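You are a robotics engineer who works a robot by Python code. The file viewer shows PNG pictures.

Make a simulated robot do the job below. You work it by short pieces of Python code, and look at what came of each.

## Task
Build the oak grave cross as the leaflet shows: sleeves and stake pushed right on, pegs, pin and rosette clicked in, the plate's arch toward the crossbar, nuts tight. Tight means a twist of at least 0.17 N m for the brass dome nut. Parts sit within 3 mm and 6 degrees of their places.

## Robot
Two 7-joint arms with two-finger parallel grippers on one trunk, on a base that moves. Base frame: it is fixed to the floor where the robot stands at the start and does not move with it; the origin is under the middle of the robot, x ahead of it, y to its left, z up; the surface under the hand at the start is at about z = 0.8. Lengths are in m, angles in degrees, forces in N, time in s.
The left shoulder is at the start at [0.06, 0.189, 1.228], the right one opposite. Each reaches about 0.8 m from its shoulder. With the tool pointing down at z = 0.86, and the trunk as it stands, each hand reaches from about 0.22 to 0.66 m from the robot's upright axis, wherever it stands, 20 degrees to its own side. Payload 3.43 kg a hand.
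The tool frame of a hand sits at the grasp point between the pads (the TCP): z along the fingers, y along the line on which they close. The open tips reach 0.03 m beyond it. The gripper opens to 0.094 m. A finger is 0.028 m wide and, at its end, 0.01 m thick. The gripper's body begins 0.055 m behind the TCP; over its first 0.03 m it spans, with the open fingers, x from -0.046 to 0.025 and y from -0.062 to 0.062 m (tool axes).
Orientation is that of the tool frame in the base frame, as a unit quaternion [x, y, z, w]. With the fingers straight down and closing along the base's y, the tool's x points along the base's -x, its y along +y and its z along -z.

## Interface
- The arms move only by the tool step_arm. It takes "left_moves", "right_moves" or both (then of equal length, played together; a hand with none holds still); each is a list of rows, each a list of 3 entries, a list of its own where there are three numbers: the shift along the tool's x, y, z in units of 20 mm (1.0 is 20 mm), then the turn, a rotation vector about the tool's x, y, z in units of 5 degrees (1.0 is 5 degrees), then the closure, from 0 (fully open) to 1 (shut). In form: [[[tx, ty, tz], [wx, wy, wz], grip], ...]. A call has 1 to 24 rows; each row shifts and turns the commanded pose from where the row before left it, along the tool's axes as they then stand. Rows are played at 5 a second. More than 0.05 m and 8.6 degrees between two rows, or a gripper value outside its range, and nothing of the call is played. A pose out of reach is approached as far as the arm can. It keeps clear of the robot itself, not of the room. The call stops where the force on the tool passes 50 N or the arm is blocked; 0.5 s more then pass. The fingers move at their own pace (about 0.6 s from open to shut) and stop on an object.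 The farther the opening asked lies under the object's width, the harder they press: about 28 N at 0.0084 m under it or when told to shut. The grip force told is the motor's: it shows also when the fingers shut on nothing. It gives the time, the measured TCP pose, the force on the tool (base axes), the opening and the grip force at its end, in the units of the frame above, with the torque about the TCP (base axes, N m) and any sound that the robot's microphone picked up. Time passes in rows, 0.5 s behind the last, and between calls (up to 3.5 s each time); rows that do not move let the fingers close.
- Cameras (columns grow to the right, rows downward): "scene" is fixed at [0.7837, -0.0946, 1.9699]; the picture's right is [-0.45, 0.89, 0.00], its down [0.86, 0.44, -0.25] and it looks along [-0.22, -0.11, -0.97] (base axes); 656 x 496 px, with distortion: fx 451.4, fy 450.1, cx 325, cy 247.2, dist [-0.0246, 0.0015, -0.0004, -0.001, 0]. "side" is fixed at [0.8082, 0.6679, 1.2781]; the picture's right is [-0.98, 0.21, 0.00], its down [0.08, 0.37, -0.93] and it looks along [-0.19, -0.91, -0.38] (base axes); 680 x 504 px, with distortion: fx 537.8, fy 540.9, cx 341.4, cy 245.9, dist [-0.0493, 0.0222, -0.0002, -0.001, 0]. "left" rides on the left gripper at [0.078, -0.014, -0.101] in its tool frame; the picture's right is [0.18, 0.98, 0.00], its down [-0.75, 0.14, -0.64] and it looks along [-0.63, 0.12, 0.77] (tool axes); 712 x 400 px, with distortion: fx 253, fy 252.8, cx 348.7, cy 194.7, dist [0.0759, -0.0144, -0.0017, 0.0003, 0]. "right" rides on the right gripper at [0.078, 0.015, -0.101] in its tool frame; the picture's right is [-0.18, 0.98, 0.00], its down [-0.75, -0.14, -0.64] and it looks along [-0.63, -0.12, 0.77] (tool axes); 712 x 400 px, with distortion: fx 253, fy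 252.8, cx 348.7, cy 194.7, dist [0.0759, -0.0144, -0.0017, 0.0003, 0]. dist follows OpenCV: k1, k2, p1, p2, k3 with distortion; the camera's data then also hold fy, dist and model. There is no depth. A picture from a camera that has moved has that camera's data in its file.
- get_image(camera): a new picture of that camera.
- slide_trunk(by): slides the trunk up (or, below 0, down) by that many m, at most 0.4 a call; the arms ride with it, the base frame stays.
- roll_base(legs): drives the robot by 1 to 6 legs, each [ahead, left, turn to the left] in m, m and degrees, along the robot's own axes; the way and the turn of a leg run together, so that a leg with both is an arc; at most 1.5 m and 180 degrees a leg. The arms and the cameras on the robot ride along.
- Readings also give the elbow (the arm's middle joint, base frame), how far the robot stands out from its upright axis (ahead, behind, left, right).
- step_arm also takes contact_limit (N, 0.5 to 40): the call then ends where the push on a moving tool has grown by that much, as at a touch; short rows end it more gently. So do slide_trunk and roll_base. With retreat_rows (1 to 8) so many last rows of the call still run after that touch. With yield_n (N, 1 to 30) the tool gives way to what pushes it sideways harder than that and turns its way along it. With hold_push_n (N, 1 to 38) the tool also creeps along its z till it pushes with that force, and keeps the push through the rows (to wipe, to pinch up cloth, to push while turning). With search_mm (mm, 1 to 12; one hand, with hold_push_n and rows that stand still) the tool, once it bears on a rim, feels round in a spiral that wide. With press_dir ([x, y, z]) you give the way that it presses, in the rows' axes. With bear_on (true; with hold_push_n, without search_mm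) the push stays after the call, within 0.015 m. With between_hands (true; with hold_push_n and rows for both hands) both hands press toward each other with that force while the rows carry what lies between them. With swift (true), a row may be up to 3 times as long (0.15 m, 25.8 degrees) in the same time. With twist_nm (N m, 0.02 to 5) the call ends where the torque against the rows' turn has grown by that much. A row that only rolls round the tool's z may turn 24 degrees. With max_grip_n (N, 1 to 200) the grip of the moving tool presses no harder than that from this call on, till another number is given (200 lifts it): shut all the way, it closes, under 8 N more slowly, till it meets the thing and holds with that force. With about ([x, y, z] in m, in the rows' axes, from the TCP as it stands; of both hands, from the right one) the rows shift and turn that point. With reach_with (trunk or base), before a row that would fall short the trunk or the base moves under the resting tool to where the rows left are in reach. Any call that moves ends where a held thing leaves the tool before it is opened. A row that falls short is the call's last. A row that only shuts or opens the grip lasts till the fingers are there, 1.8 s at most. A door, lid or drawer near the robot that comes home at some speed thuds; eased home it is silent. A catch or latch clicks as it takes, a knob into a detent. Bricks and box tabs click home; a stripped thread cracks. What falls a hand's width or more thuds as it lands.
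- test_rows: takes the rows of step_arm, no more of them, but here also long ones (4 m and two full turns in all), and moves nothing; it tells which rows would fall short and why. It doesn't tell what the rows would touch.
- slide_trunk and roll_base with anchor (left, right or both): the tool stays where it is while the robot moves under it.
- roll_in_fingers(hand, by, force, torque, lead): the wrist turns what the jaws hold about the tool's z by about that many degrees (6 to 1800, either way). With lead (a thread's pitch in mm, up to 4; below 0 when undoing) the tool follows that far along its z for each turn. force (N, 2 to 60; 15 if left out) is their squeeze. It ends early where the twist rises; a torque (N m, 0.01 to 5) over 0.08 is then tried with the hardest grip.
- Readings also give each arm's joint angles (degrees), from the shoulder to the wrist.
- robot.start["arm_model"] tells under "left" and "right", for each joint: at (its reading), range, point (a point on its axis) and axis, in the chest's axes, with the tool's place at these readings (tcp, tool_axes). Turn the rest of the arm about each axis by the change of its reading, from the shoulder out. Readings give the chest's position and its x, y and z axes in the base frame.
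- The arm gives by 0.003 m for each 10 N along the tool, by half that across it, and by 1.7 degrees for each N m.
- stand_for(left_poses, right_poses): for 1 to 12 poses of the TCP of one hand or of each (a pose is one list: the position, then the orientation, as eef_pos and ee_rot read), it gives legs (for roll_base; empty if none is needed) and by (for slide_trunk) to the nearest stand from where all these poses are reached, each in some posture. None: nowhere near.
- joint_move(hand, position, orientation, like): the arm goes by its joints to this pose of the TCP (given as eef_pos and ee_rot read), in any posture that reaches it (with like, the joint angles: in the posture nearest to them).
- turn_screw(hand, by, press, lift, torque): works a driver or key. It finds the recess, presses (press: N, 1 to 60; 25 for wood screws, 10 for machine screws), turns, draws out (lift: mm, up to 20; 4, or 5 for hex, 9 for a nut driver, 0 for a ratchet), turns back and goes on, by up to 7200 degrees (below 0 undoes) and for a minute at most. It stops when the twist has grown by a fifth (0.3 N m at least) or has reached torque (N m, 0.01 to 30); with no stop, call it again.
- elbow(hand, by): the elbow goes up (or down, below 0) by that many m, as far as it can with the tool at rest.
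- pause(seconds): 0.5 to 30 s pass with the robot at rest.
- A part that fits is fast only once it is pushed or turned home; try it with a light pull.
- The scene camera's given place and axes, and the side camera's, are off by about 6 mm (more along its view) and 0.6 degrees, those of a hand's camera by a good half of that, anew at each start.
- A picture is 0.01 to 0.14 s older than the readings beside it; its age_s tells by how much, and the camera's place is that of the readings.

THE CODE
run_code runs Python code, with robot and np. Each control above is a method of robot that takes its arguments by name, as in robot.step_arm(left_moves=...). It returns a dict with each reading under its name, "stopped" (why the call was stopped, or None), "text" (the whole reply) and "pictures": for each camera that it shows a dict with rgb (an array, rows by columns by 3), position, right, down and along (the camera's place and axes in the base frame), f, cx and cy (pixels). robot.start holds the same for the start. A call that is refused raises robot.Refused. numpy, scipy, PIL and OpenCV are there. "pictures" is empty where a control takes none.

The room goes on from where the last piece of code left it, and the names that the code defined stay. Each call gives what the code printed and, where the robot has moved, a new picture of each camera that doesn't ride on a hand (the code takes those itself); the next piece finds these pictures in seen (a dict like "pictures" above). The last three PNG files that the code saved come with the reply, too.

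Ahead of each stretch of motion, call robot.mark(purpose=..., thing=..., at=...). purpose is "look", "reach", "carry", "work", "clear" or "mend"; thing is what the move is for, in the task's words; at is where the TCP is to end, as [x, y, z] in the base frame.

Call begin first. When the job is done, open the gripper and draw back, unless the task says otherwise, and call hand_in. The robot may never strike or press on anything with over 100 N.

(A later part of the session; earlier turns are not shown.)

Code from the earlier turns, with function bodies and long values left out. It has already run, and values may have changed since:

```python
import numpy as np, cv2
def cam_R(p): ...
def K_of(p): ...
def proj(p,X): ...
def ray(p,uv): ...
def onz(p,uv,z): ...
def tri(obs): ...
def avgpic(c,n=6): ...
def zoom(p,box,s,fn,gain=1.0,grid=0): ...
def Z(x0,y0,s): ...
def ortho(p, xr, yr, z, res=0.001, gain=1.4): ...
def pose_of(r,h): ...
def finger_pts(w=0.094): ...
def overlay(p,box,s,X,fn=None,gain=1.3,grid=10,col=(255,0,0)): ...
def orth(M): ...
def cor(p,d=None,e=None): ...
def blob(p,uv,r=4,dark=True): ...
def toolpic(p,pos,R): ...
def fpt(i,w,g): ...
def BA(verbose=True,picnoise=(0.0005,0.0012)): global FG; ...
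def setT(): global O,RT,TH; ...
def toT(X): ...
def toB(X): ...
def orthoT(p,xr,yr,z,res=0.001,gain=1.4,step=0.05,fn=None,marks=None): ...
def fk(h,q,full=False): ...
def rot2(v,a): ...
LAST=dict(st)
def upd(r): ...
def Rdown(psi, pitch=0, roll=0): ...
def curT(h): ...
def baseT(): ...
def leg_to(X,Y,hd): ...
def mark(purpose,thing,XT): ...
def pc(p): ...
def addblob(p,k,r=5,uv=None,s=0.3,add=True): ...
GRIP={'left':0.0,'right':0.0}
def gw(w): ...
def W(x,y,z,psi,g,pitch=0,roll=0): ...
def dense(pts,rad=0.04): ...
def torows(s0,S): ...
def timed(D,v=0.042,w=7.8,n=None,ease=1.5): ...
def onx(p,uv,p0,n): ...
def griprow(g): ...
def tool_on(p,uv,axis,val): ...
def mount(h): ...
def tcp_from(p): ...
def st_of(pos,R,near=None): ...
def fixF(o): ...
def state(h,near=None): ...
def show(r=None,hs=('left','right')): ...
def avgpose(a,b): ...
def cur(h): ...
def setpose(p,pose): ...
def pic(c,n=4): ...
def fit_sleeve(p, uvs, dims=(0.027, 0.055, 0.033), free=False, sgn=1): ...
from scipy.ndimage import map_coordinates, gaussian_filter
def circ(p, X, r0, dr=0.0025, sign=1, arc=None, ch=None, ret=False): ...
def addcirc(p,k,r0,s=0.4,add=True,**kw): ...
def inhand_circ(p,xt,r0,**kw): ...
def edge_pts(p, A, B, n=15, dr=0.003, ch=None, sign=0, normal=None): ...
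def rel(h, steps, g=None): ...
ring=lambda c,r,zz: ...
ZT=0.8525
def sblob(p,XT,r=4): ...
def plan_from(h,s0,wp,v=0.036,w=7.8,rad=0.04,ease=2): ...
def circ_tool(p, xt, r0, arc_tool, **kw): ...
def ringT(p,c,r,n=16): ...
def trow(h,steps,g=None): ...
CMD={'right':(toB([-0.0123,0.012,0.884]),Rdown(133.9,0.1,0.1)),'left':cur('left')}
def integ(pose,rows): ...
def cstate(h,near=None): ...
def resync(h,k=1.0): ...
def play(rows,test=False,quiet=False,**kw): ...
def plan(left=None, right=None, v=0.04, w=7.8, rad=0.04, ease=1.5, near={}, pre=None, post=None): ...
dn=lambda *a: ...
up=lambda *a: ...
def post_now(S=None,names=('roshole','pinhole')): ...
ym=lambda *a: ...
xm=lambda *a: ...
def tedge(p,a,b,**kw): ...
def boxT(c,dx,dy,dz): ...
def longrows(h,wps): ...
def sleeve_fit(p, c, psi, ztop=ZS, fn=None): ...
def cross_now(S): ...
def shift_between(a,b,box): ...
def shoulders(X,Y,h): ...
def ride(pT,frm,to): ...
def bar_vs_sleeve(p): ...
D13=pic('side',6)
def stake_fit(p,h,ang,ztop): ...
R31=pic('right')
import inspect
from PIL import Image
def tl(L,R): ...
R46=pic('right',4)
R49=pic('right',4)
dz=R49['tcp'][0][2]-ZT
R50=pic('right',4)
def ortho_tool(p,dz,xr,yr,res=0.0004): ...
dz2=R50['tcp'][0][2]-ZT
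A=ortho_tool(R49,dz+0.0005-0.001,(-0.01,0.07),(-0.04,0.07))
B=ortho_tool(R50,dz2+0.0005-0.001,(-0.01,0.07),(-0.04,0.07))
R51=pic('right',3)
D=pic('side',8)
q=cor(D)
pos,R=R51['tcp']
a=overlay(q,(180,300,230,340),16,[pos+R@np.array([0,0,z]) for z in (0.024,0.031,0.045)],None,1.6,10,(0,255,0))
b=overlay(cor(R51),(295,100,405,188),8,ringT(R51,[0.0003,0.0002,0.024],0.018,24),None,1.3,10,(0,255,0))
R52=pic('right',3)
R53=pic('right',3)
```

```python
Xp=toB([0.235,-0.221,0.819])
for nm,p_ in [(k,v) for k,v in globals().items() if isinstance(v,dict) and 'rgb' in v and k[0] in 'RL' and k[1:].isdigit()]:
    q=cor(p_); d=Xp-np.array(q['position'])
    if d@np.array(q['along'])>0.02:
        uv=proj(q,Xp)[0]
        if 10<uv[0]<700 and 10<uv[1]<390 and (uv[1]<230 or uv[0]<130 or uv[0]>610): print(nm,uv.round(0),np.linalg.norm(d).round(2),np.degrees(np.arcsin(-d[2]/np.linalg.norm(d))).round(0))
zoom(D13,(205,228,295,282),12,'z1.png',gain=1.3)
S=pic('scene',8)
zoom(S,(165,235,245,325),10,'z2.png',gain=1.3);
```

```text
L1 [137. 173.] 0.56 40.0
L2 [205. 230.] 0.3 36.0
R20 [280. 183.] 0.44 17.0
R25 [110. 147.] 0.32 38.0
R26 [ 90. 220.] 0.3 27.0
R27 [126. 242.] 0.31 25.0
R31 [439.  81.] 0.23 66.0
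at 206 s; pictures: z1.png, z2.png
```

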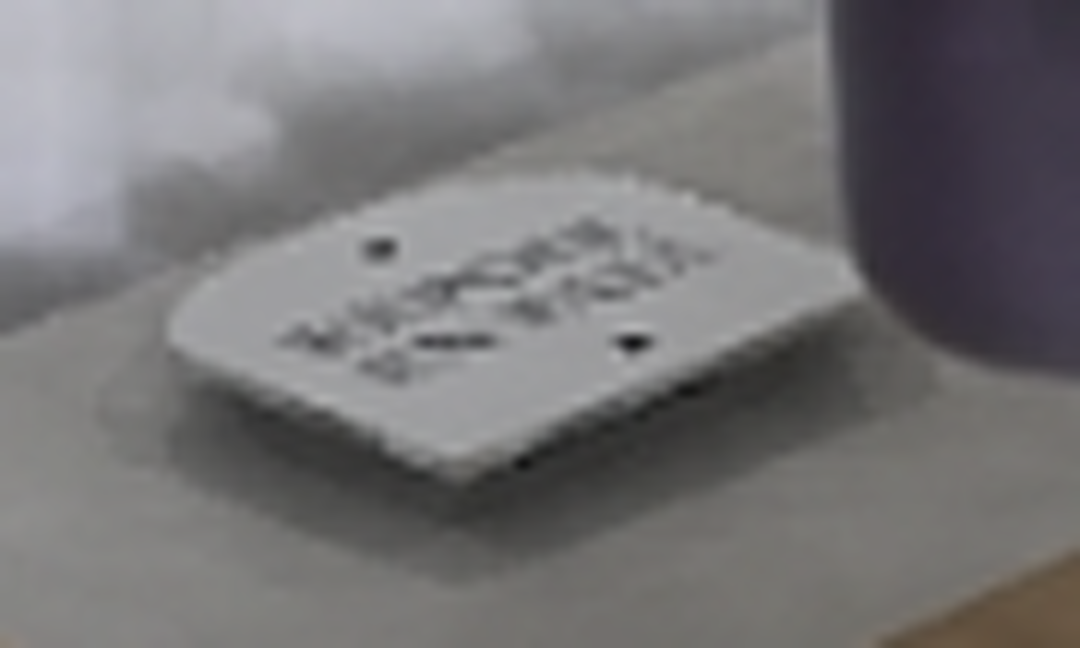

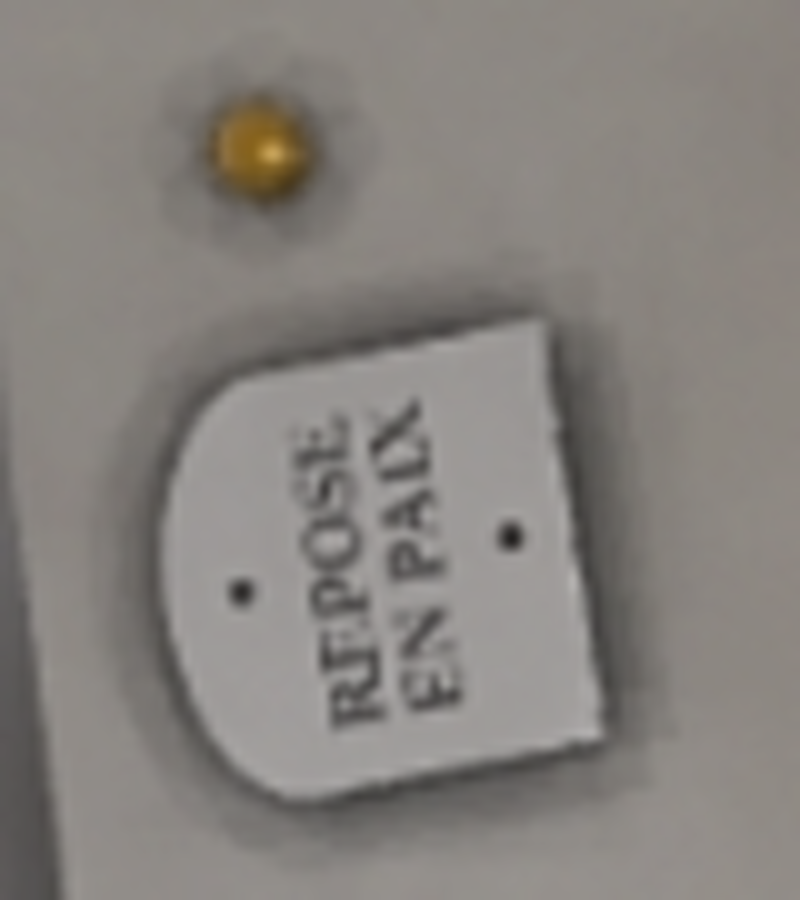

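```python
D=pic('side',8); q=cor(D)
print('side cam T',toT(np.array(q['position'])).round(3),'scene',toT(np.array(cor(S)['position'])).round(3))
pos,R=cur('left'); w=LAST['left_grip_width']/2
X=[pos+R@np.array([x,s*(w+t),z]) for x in (-0.014,0.014) for s in (-1,1) for t in (0,) for z in (0.0295,0.02,0.01,0)]
overlay(q,(35,270,120,345),11,X,'z1.png',1.3,10,(255,0,0))
L20=pic('left',6); pos,R=cur('right'); w=0.018
X=[pos+R@np.array([x,s*(w+t),z]) for x in (-0.014,0.014) for s in (1,) for t in (0,0.01) for z in (0.0295,0.02,0.01,0)]
overlay(cor(L20),(0,20,160,170),6,X,'z2.png',1.3,10,(255,0,0))
pos,R=R46['tcp']; w=0.027
X=[pos+R@np.array([x,-w,z]) for x in (-0.014,-0.01,0.01,0.014) for z in (0.0295,0.025,0.02,0.015,0.01,0.005,0)]
overlay(cor(R46),(255,120,345,245),7,X,'z3.png',1.5,10,(255,0,0));
```

```text
side cam T [-0.63   0.498  1.281] scene [-0.045  0.012  1.958]
at 206 s; pictures: z1.png, z2.png, z3.png
```

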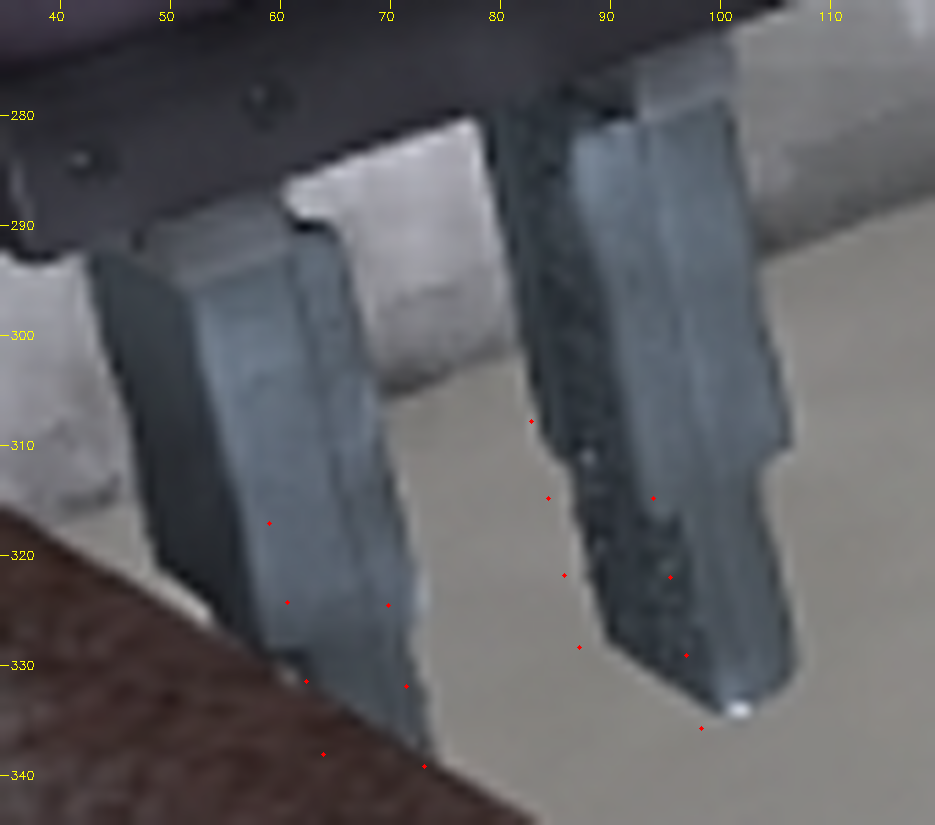

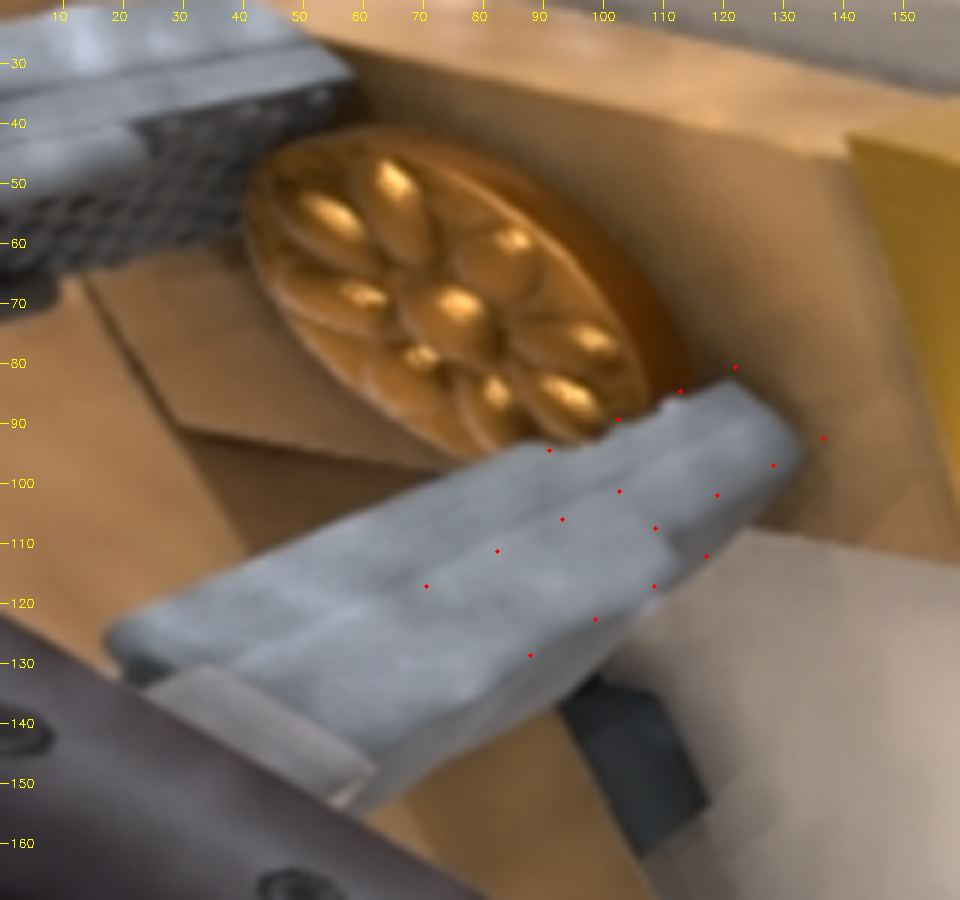

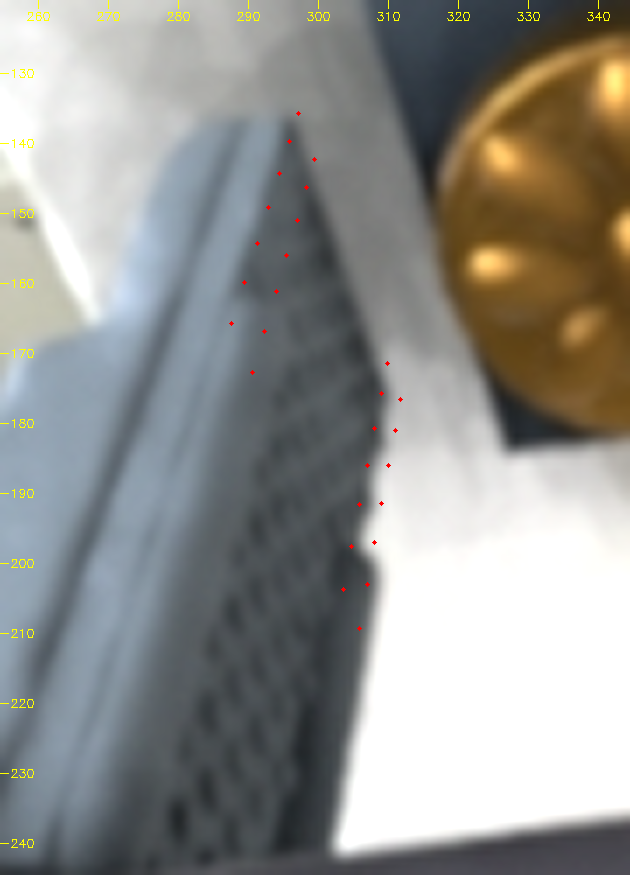

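```python
S13=pic('scene',10)
XP=0.226; YP=-0.221
gL=gw(0.042); gR=gw(0.014)
def path_plate():
    return plan(right=[W(-0.001,0.070,0.925,-45,gw(0.05)),W(0.10,-0.10,0.94,20,gR),W(XP-0.005,-0.245,0.905,88,gR),W(XP,YP-0.076,0.868,90,gR)],
          left=[W(0.0,0.25,0.96,-5,gL),W(0.09,0.16,0.955,-30,gL),W(0.205,-0.03,0.93,-80,gL),W(XP,YP+0.076,0.868,-90,gL)],rad=0.04,
          pre={'right':up(4,8)},post={'right':dn(4,2),'left':dn(4,2)})
rows=path_plate()
print(len(rows['left_moves']))
def trace(rows):
    out={}
    for k,v in rows.items():
        h=k[:-6]; c=CMD[h]; L=[]
        for row in v:
            c=integ(c,[row]); L.append(c)
        out[h]=L
    return out
tr=trace(rows)
for (pl,Rl),(pr,Rr) in zip(tr['left'],tr['right']):
    cam=toT(pr+Rr@np.array([0.078,0.015,-0.101]))
    print(st_of(pl,Rl)[:4].round(3),st_of(pr,Rr)[:4].round(3),'d',np.linalg.norm(pl-pr).round(3),'Rcam',cam.round(3))
play(rows,test=True);
```

```text
24
[-0.015  0.258  0.96  -1.162] [ -0.002   0.07    0.89  -45.086] d 0.2 Rcam [-0.046  0.136  0.991]
[-0.001  0.249  0.96  -4.744] [ -0.002   0.07    0.898 -45.086] d 0.189 Rcam [-0.046  0.136  0.999]
[ 0.018  0.232  0.959 -9.997] [ -0.001   0.069   0.911 -44.593] d 0.171 Rcam [-0.046  0.135  1.012]
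[  0.037   0.213   0.958 -15.251] [  0.011   0.049   0.926 -37.052] d 0.169 Rcam [-0.042  0.108  1.027]
[  0.056   0.194   0.957 -20.505] [  0.023   0.029   0.929 -29.355] d 0.171 Rcam [-0.037  0.08   1.03 ]
[  0.074   0.175   0.956 -25.758] [  0.035   0.009   0.93  -21.658] d 0.173 Rcam [-0.032  0.052  1.031]
[  0.09    0.156   0.954 -31.012] [  0.047  -0.011   0.932 -13.961] d 0.174 Rcam [-0.025  0.022  1.033]
[  0.104   0.136   0.952 -36.266] [ 0.059 -0.031  0.934 -6.263] d 0.174 Rcam [-0.017 -0.008  1.035]
[  0.116   0.116   0.949 -41.519] [ 0.071 -0.051  0.936  1.434] d 0.174 Rcam [-0.007 -0.038  1.037]
[  0.129   0.096   0.947 -46.773] [ 0.083 -0.072  0.937  9.131] d 0.174 Rcam [ 0.004 -0.069  1.038]
[  0.141   0.076   0.944 -52.027] [ 0.096 -0.091  0.938 16.829] d 0.173 Rcam [ 0.017 -0.099  1.039]
[  0.153   0.056   0.941 -57.281] [ 0.108 -0.109  0.937 24.526] d 0.171 Rcam [ 0.031 -0.128  1.038]
[  0.165   0.036   0.939 -62.534] [ 0.122 -0.126  0.934 32.223] d 0.168 Rcam [ 0.048 -0.155  1.035]
[  0.177   0.016   0.936 -67.788] [ 0.135 -0.142  0.93  39.92 ] d 0.164 Rcam [ 0.066 -0.181  1.031]
[  0.189  -0.004   0.933 -73.042] [ 0.149 -0.159  0.926 47.618] d 0.16 Rcam [ 0.085 -0.206  1.027]
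[  0.2    -0.027   0.928 -77.995] [ 0.163 -0.175  0.922 55.315] d 0.153 Rcam [ 0.106 -0.231  1.023]
[  0.208  -0.051   0.919 -81.632] [ 0.177 -0.192  0.918 63.012] d 0.144 Rcam [ 0.128 -0.254  1.019]
[  0.213  -0.075   0.908 -83.953] [ 0.19  -0.208  0.914 70.71 ] d 0.135 Rcam [ 0.15  -0.277  1.015]
[  0.218  -0.099   0.896 -86.032] [ 0.204 -0.226  0.909 78.407] d 0.128 Rcam [ 0.174 -0.299  1.01 ]
[  0.222  -0.123   0.885 -88.11 ] [ 0.218 -0.252  0.899 86.056] d 0.129 Rcam [ 0.198 -0.329  1.   ]
[  0.225  -0.14    0.877 -89.528] [ 0.225 -0.286  0.881 89.567] d 0.146 Rcam [ 0.209 -0.364  0.982]
[  0.226  -0.145   0.874 -90.   ] [ 0.226 -0.297  0.874 90.   ] d 0.152 Rcam [ 0.211 -0.375  0.975]
[  0.226  -0.145   0.87  -90.   ] [ 0.226 -0.297  0.87  90.   ] d 0.152 Rcam [ 0.211 -0.375  0.971]
[  0.226  -0.145   0.868 -90.   ] [ 0.226 -0.297  0.868 90.   ] d 0.152 Rcam [ 0.211 -0.375  0.969]
24 rows: every row is in reach
at 206 s; pictures: scene, side
```

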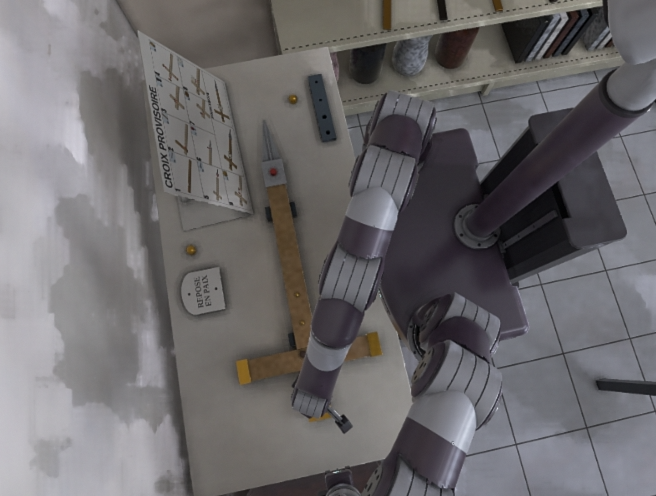

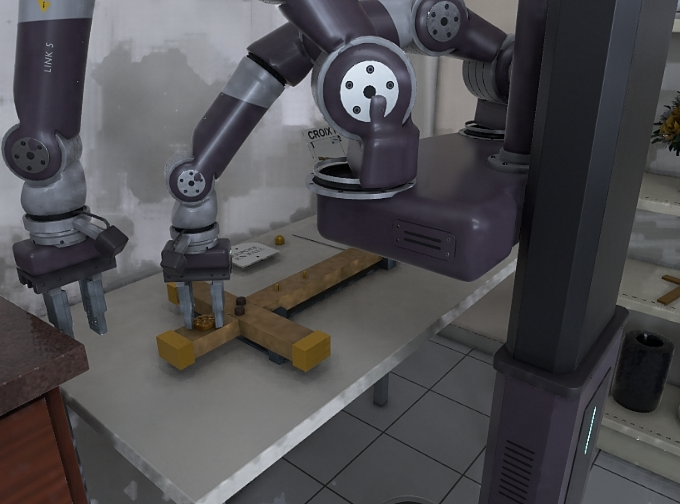

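```python
mark('clear','rosette',[-0.001,0.070,0.90])
r=play({'right_moves':trow('right',[(0,0,0.001)],1)['right_moves']+[griprow(gw(0.05))]},quiet=True)
resync('right'); resync('left')
a=plan(right=[W(-0.001,0.070,0.925,-45,gw(0.05)),W(0.10,-0.10,0.94,20,gR),W(XP-0.005,-0.245,0.905,88,gR),W(XP,YP-0.076,0.868,90,gR)],rad=0.04,w=8.3,pre={'right':up(4,8)},post={'right':dn(4,2)})['right_moves']
b=plan(left=[W(0.09,0.17,0.955,-35,gL),W(0.21,-0.02,0.925,-82,gL),W(XP,YP+0.076,0.868,-90,gL)],rad=0.06,v=0.038,post={'left':dn(4,2)})['left_moves']
print(len(a),len(b))
N=max(len(a),24); 
rows={'left_moves':[griprow(GRIP['left'])]*(N-len(b))+b,'right_moves':a+[griprow(gR)]*(N-len(a))}
tr=trace(rows); print([round(float(np.linalg.norm(l[0]-r_[0])),3) for l,r_ in zip(tr['left'],tr['right'])])
t=play(rows,test=True)
if 'every row' in t['text']:
    mark('reach','plate',[XP,YP-0.076,0.868])
    r=play(rows)
    R54=pic('right',4); L21=pic('left',4)
    Image.fromarray(np.clip(np.vstack([L21['rgb'],R54['rgb']]),0,255).astype(np.uint8)).resize((1246,1400),Image.LANCZOS).save('l.png')
```

```text
23 18
[0.205, 0.203, 0.2, 0.219, 0.242, 0.265, 0.28, 0.28, 0.279, 0.279, 0.276, 0.269, 0.258, 0.245, 0.233, 0.22, 0.206, 0.191, 0.185, 0.186, 0.163, 0.152, 0.152, 0.152]
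24 rows: every row is in reach
left meas-cmd [-1.1 -2.3 -0.3]
right meas-cmd [ 0.6 -0.2  0.3]
t 212.1 stopped: None
left [ 224.9 -147.3  867.7  -90.2    0.3    0. ] F [ 0.4  0.  -0.6] M [0.03 0.   0.04] w 0.0419 gf 0.1 q [-18.1, 71.6, 8.7, 61.4, -0.5, 38.2, -71.7]
right [ 226.6 -297.2  868.3   89.9   -0.2    0. ] F [-0.4  0.3 -1.5] M [0.02 0.04 0.01] w 0.0142 gf 0.0 q [-8.2, 63.2, 22.4, 58.2, 0.2, 36.0, -81.9]
base [-0.322 -0.181  0.224] chest z 1.224
at 212 s; pictures: scene, side, l.png
```

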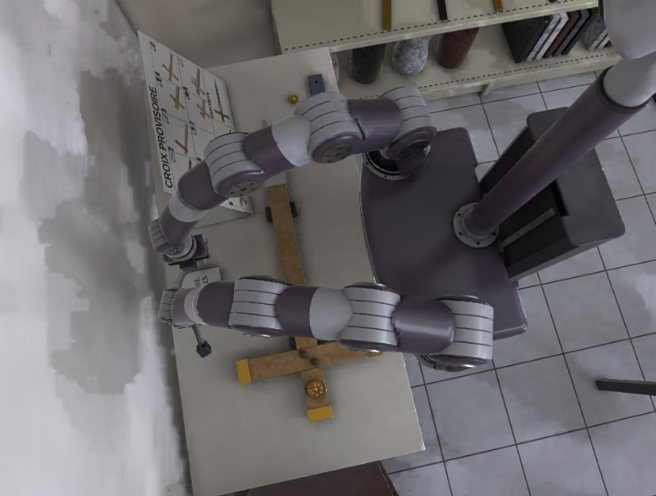

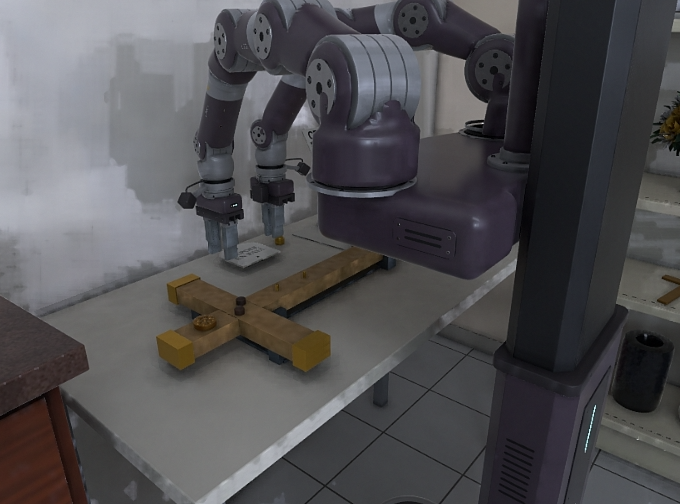

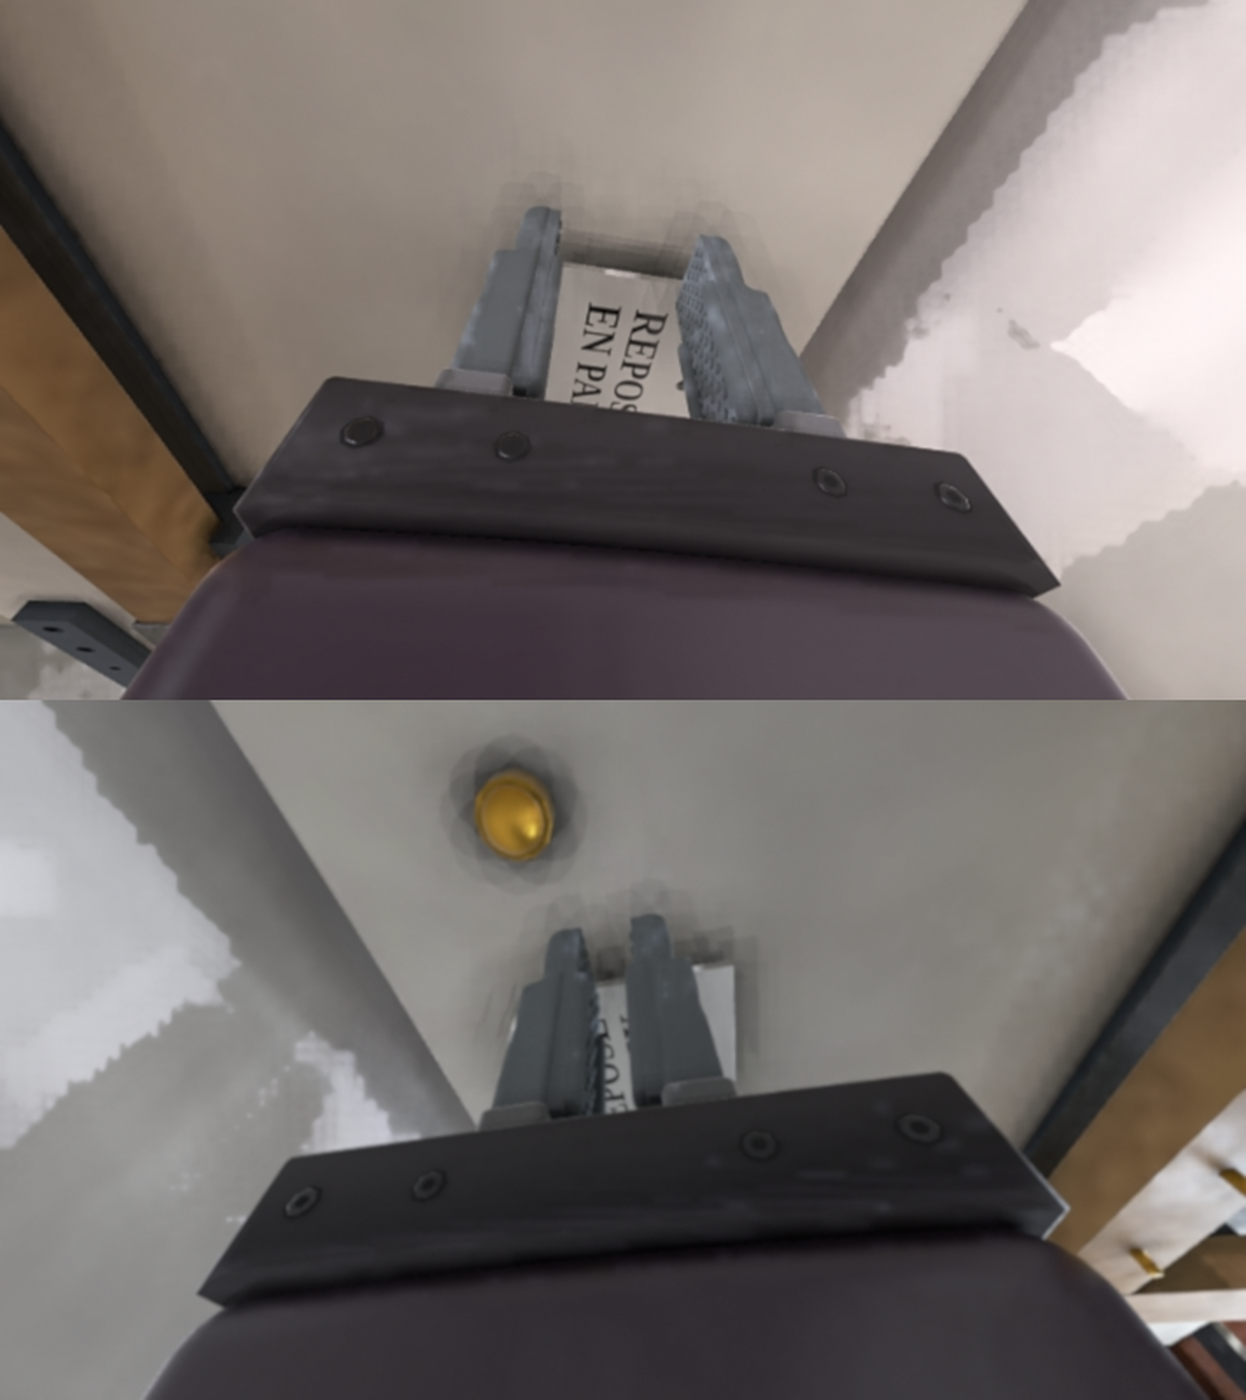

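```python
mk=[[0.1846,-0.276],[0.1846,-0.166],[0.259,-0.276],[0.259,-0.166],[0.1995,-0.221],[0.2695,-0.221],[0.29,-0.221]]
def ortT(p,xr,yr,z,res=0.00025):
    xs=np.arange(xr[1],xr[0],-res); ys=np.arange(yr[1],yr[0],-res)
    G=np.stack(np.meshgrid(xs,ys,indexing='ij'),-1).reshape(-1,2); G=np.c_[G,np.full(len(G),z)]
    uv=proj(cor(p),toB(G))
    return np.stack([map_coordinates(p['rgb'][:,:,k].astype(float),[uv[:,1],uv[:,0]],order=1) for k in range(3)],-1).reshape(len(xs),len(ys),3)
def draw(im,xr,yr,res,mk,gain=1.3):
    a=np.clip(im*gain,0,255).astype(np.uint8).copy()
    for x,y in mk: cv2.circle(a,(int(round((yr[1]-y)/res)),int(round((xr[1]-x)/res))),2,(255,0,0),-1)
    return a
xr=(0.17,0.305); yr=(-0.295,-0.147)
ims=[draw(ortT(p_,xr,yr,0.819),xr,yr,0.00025,mk) for p_ in (L21,R54,R31,S13)]
Image.fromarray(np.vstack([np.hstack(ims[:2]),np.hstack(ims[2:])])).save('l.png')
```

```text
at 212 s; pictures: l.png
```

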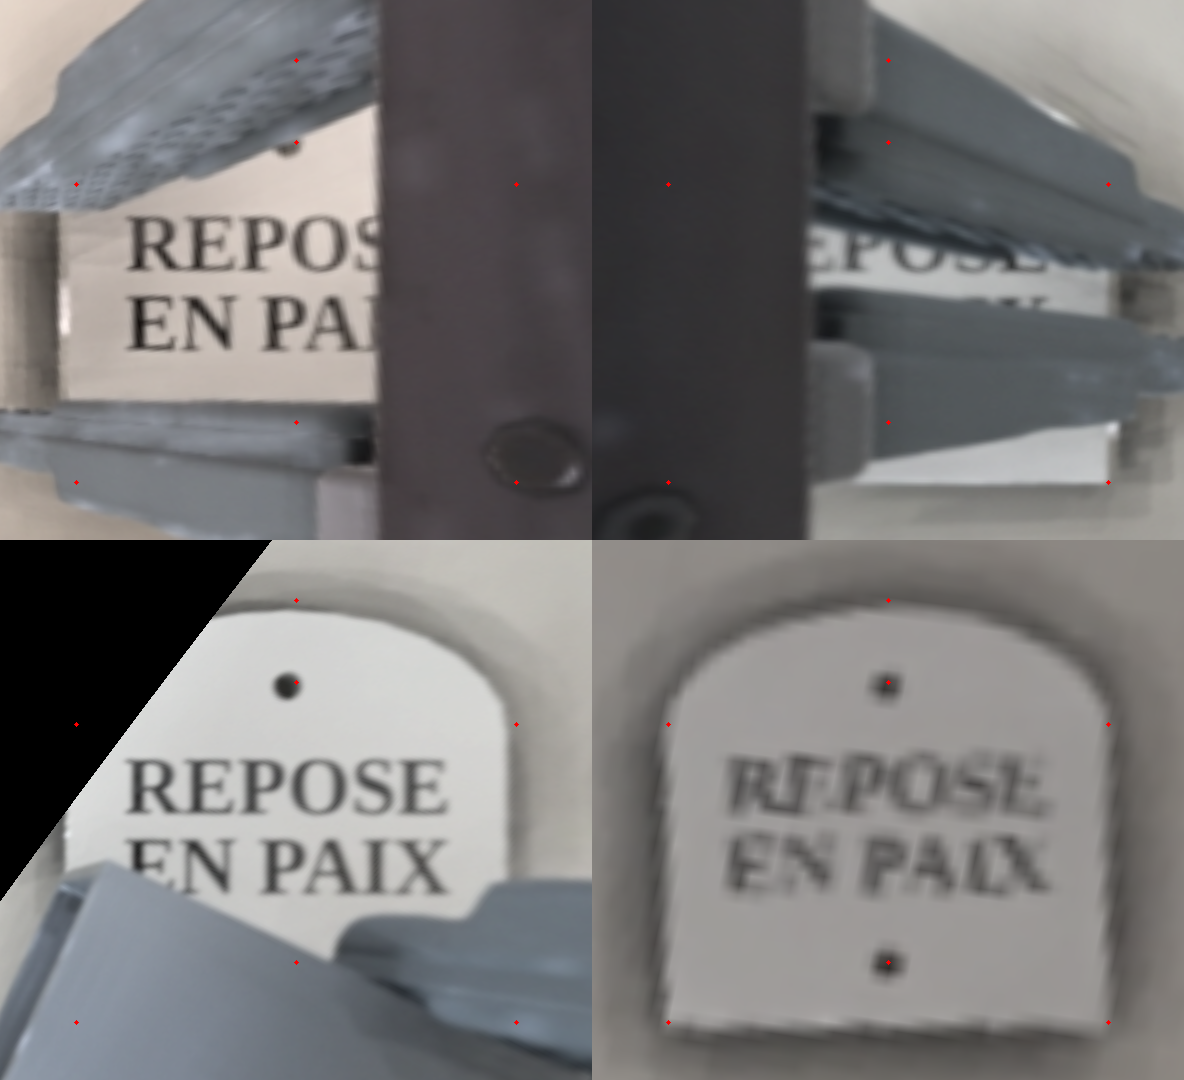

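```python
mark('reach','plate',[XP,YP-0.072,0.838])
rows=rel('left',[(0,0.0015,-0.008),(0,0.0005,-0.010),(0,0,-0.008),(0,0,-0.004)])|rel('right',[(0,0.001,-0.008),(0,0.0015,-0.010),(0,0.001,-0.008),(0,0.0005,-0.0045)])
r=play(rows)
R55=pic('right',4); L22=pic('left',4)
ims=[draw(ortT(p_,xr,yr,0.819),xr,yr,0.00025,mk) for p_ in (L22,R55)]
Image.fromarray(np.hstack(ims)).save('l.png')
D=pic('side',8); zoom(D,(195,170,325,280),8,'z1.png',gain=1.3);
```

```text
left meas-cmd [-0.3 -1.3 -0.2]
right meas-cmd [ 0.3  0.2 -0.1]
t 213.3 stopped: None
left [ 225.5 -144.8  837.7  -90.2    0.3    0.1] F [-0.2  0.1  0. ] M [-0.03 -0.01 -0.01] w 0.0419 gf 0.0 q [-17.9, 76.6, 8.6, 57.6, -0.6, 37.2, -71.9]
right [ 226.5 -292.9  837.5   89.9   -0.3   -0.1] F [ 0.1 -0.8  0.1] M [ 0.01  0.02 -0.04] w 0.0142 gf 0.0 q [-8.7, 68.9, 21.7, 54.3, 0.2, 35.0, -81.4]
base [-0.322 -0.181  0.224] chest z 1.224
at 213 s; pictures: scene, side, l.png, z1.png
```

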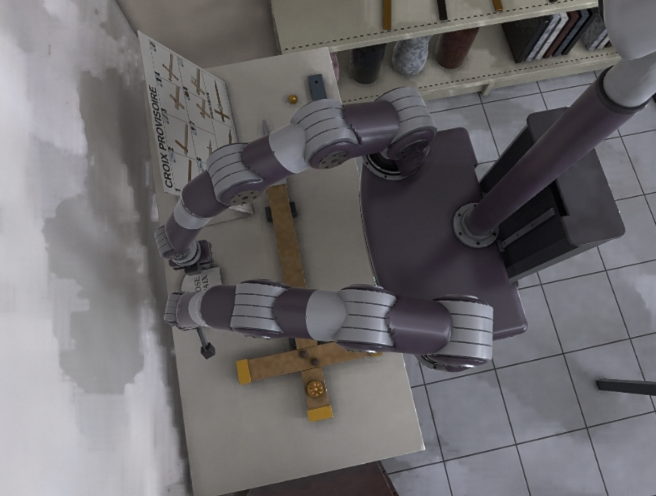

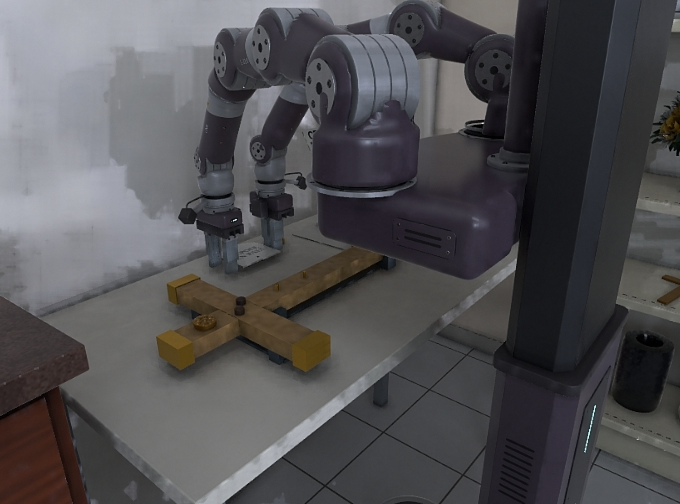

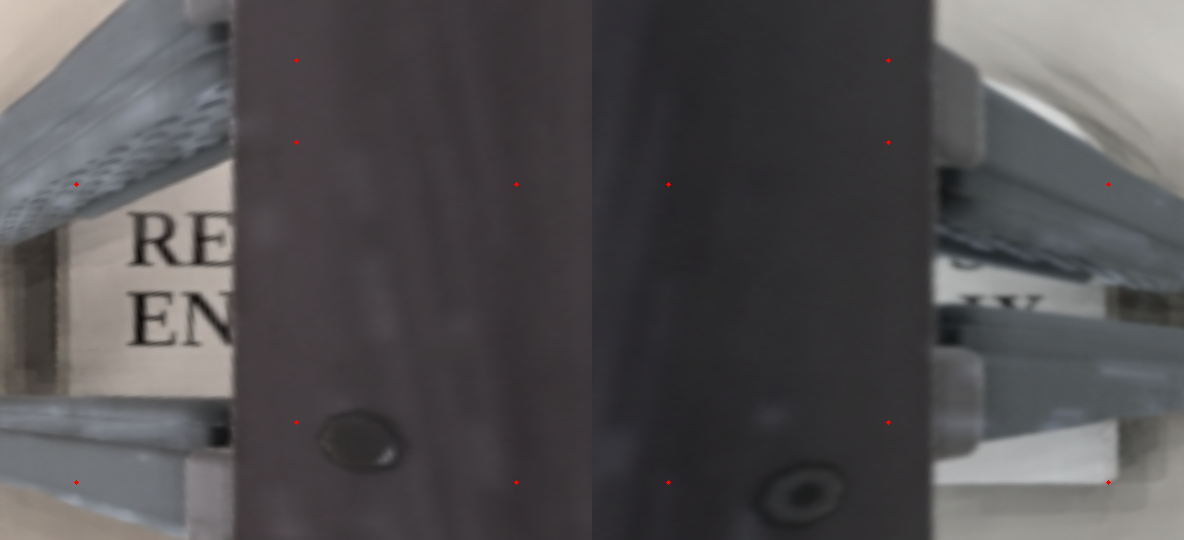

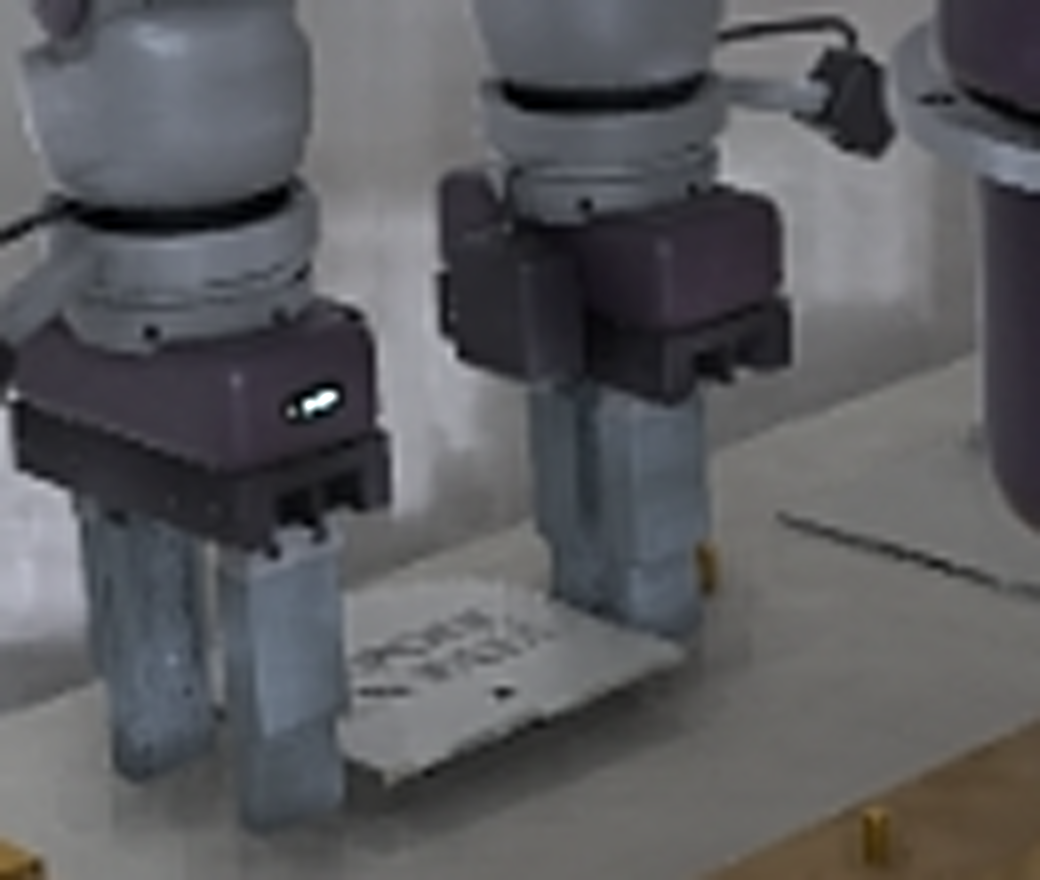

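```python
def pair(cx,cy,z,th,d=0.069):
    u=np.array([np.cos(np.radians(90+th)),np.sin(np.radians(90+th))])
    return W(cx+d*u[0],cy+d*u[1],z,-90+th,gL),W(cx-d*u[0],cy-d*u[1],z,90+th,gR)
def tpair(seq):
    P_=[pair(*s) for s in seq]; return tl([p[0] for p in P_],[p[1] for p in P_])
for th in (50,55,60,65,70):
    for cx,cy in ((0.14,-0.19),(0.12,-0.19),(0.10,-0.19)):
        print(th,cx,cy,tpair([(0.226,-0.221,0.84,0),(0.22,-0.20,0.88,3),((0.22+cx)/2,-0.19,0.915,th/2),(cx,cy,0.915,th),(cx,cy,0.873,th)])[:200])
```

```text
50 0.14 -0.19 every row is in reach
50 0.12 -0.19 every row is in reach
50 0.1 -0.19 every row is in reach
55 0.14 -0.19 every row is in reach
55 0.12 -0.19 every row is in reach
55 0.1 -0.19 every row is in reach
60 0.14 -0.19 every row is in reach
60 0.12 -0.19 every row is in reach
60 0.1 -0.19 every row is in reach
65 0.14 -0.19 every row is in reach
65 0.12 -0.19 every row is in reach
65 0.1 -0.19 every row is in reach
70 0.14 -0.19 every row is in reach
70 0.12 -0.19 every row is in reach
70 0.1 -0.19 every row is in reach
at 213 s; pictures: scene, side
```

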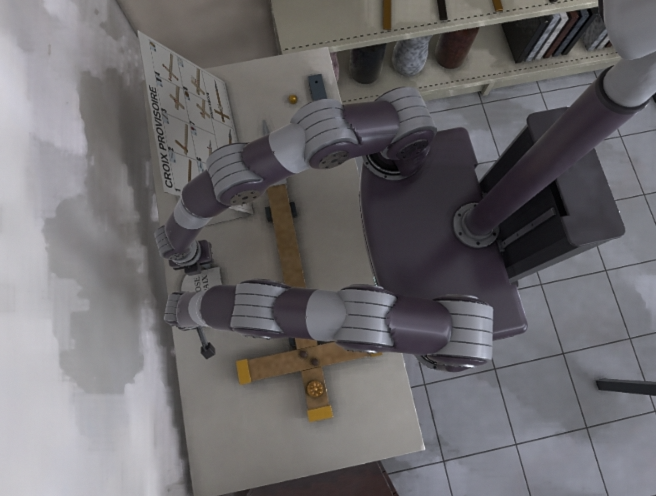

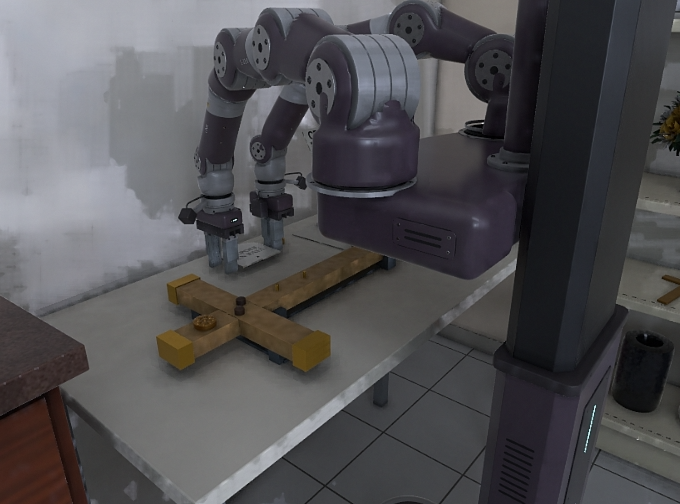

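```python
print(tpair([(0.226,-0.221,0.84,0),(0.22,-0.20,0.88,3),(0.12,-0.16,0.915,45),(0,-0.13,0.915,90),(0,-0.13,0.873,90)]))
print(tpair([(0.226,-0.221,0.84,0),(0.22,-0.20,0.88,3),(0.12,-0.16,0.915,0,0.02)]))
print(LAST.keys())
print(LAST['left_elbow'] if 'left_elbow' in LAST else '')
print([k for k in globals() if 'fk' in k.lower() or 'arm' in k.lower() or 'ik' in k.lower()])
```

```text
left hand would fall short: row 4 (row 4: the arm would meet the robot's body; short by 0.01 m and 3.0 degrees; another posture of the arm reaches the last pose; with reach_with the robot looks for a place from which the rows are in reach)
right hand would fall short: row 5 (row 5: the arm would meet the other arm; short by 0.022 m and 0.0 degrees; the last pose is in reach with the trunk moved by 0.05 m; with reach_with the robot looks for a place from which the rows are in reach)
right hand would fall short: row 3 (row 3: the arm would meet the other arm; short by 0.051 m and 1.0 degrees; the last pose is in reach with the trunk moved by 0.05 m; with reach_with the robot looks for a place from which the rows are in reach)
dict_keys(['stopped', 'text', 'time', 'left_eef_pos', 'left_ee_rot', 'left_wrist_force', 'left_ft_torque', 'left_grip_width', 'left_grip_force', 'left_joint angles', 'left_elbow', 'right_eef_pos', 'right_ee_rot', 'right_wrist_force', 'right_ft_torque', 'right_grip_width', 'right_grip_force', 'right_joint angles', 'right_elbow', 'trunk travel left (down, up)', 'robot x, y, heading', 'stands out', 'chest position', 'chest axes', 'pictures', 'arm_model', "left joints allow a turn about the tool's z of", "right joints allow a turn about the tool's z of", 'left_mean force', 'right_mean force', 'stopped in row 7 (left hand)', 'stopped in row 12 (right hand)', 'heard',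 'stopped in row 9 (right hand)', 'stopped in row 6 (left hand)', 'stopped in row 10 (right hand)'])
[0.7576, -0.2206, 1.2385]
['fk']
at 213 s; pictures: scene, side
```

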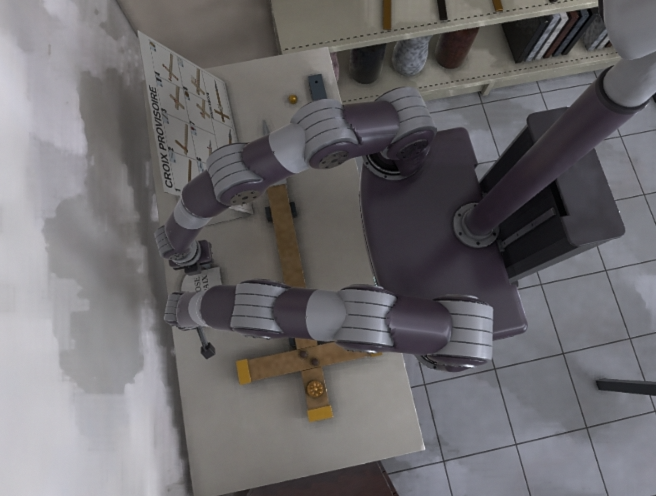

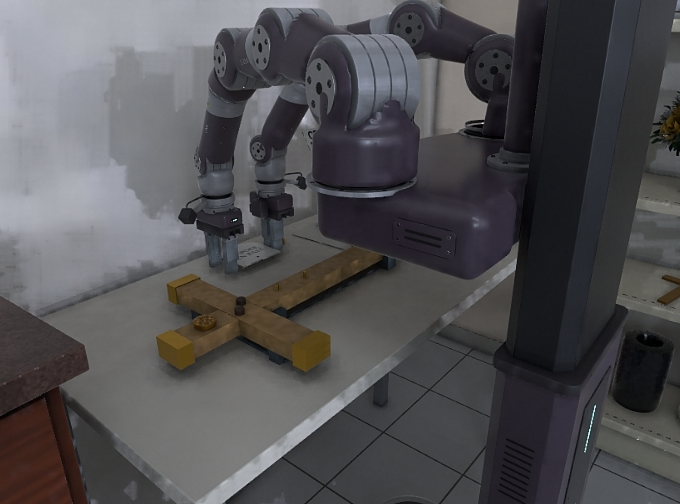

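```python
for th in (62,70,78,86):
    for cx,cy in ((0.10,-0.181),(0.08,-0.181),(0.12,-0.16),(0.10,-0.21)):
        print(th,cx,cy,tpair([(0.226,-0.221,0.84,0),(0.22,-0.20,0.88,3),((0.22+cx)/2,-0.19,0.915,th/2),(cx,cy,0.915,th),(cx,cy,0.873,th)])[:110])
a=zoom(S13,(145,175,190,215),14,None,1.2,5); b=zoom(D13,(285,110,330,150),14,None,1.2,5)
Image.fromarray(np.hstack([a,b])).save('z1.png'); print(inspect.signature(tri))
```

```text
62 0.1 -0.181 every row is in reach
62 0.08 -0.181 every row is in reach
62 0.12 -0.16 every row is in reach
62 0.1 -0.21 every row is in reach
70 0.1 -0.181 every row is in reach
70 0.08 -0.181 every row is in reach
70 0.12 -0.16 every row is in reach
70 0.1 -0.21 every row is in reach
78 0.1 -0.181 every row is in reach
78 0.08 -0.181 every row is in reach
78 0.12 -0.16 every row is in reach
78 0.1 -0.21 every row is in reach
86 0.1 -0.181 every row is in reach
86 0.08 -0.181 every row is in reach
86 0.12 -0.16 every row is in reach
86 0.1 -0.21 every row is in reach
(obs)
at 213 s; pictures: scene, side, z1.png
```

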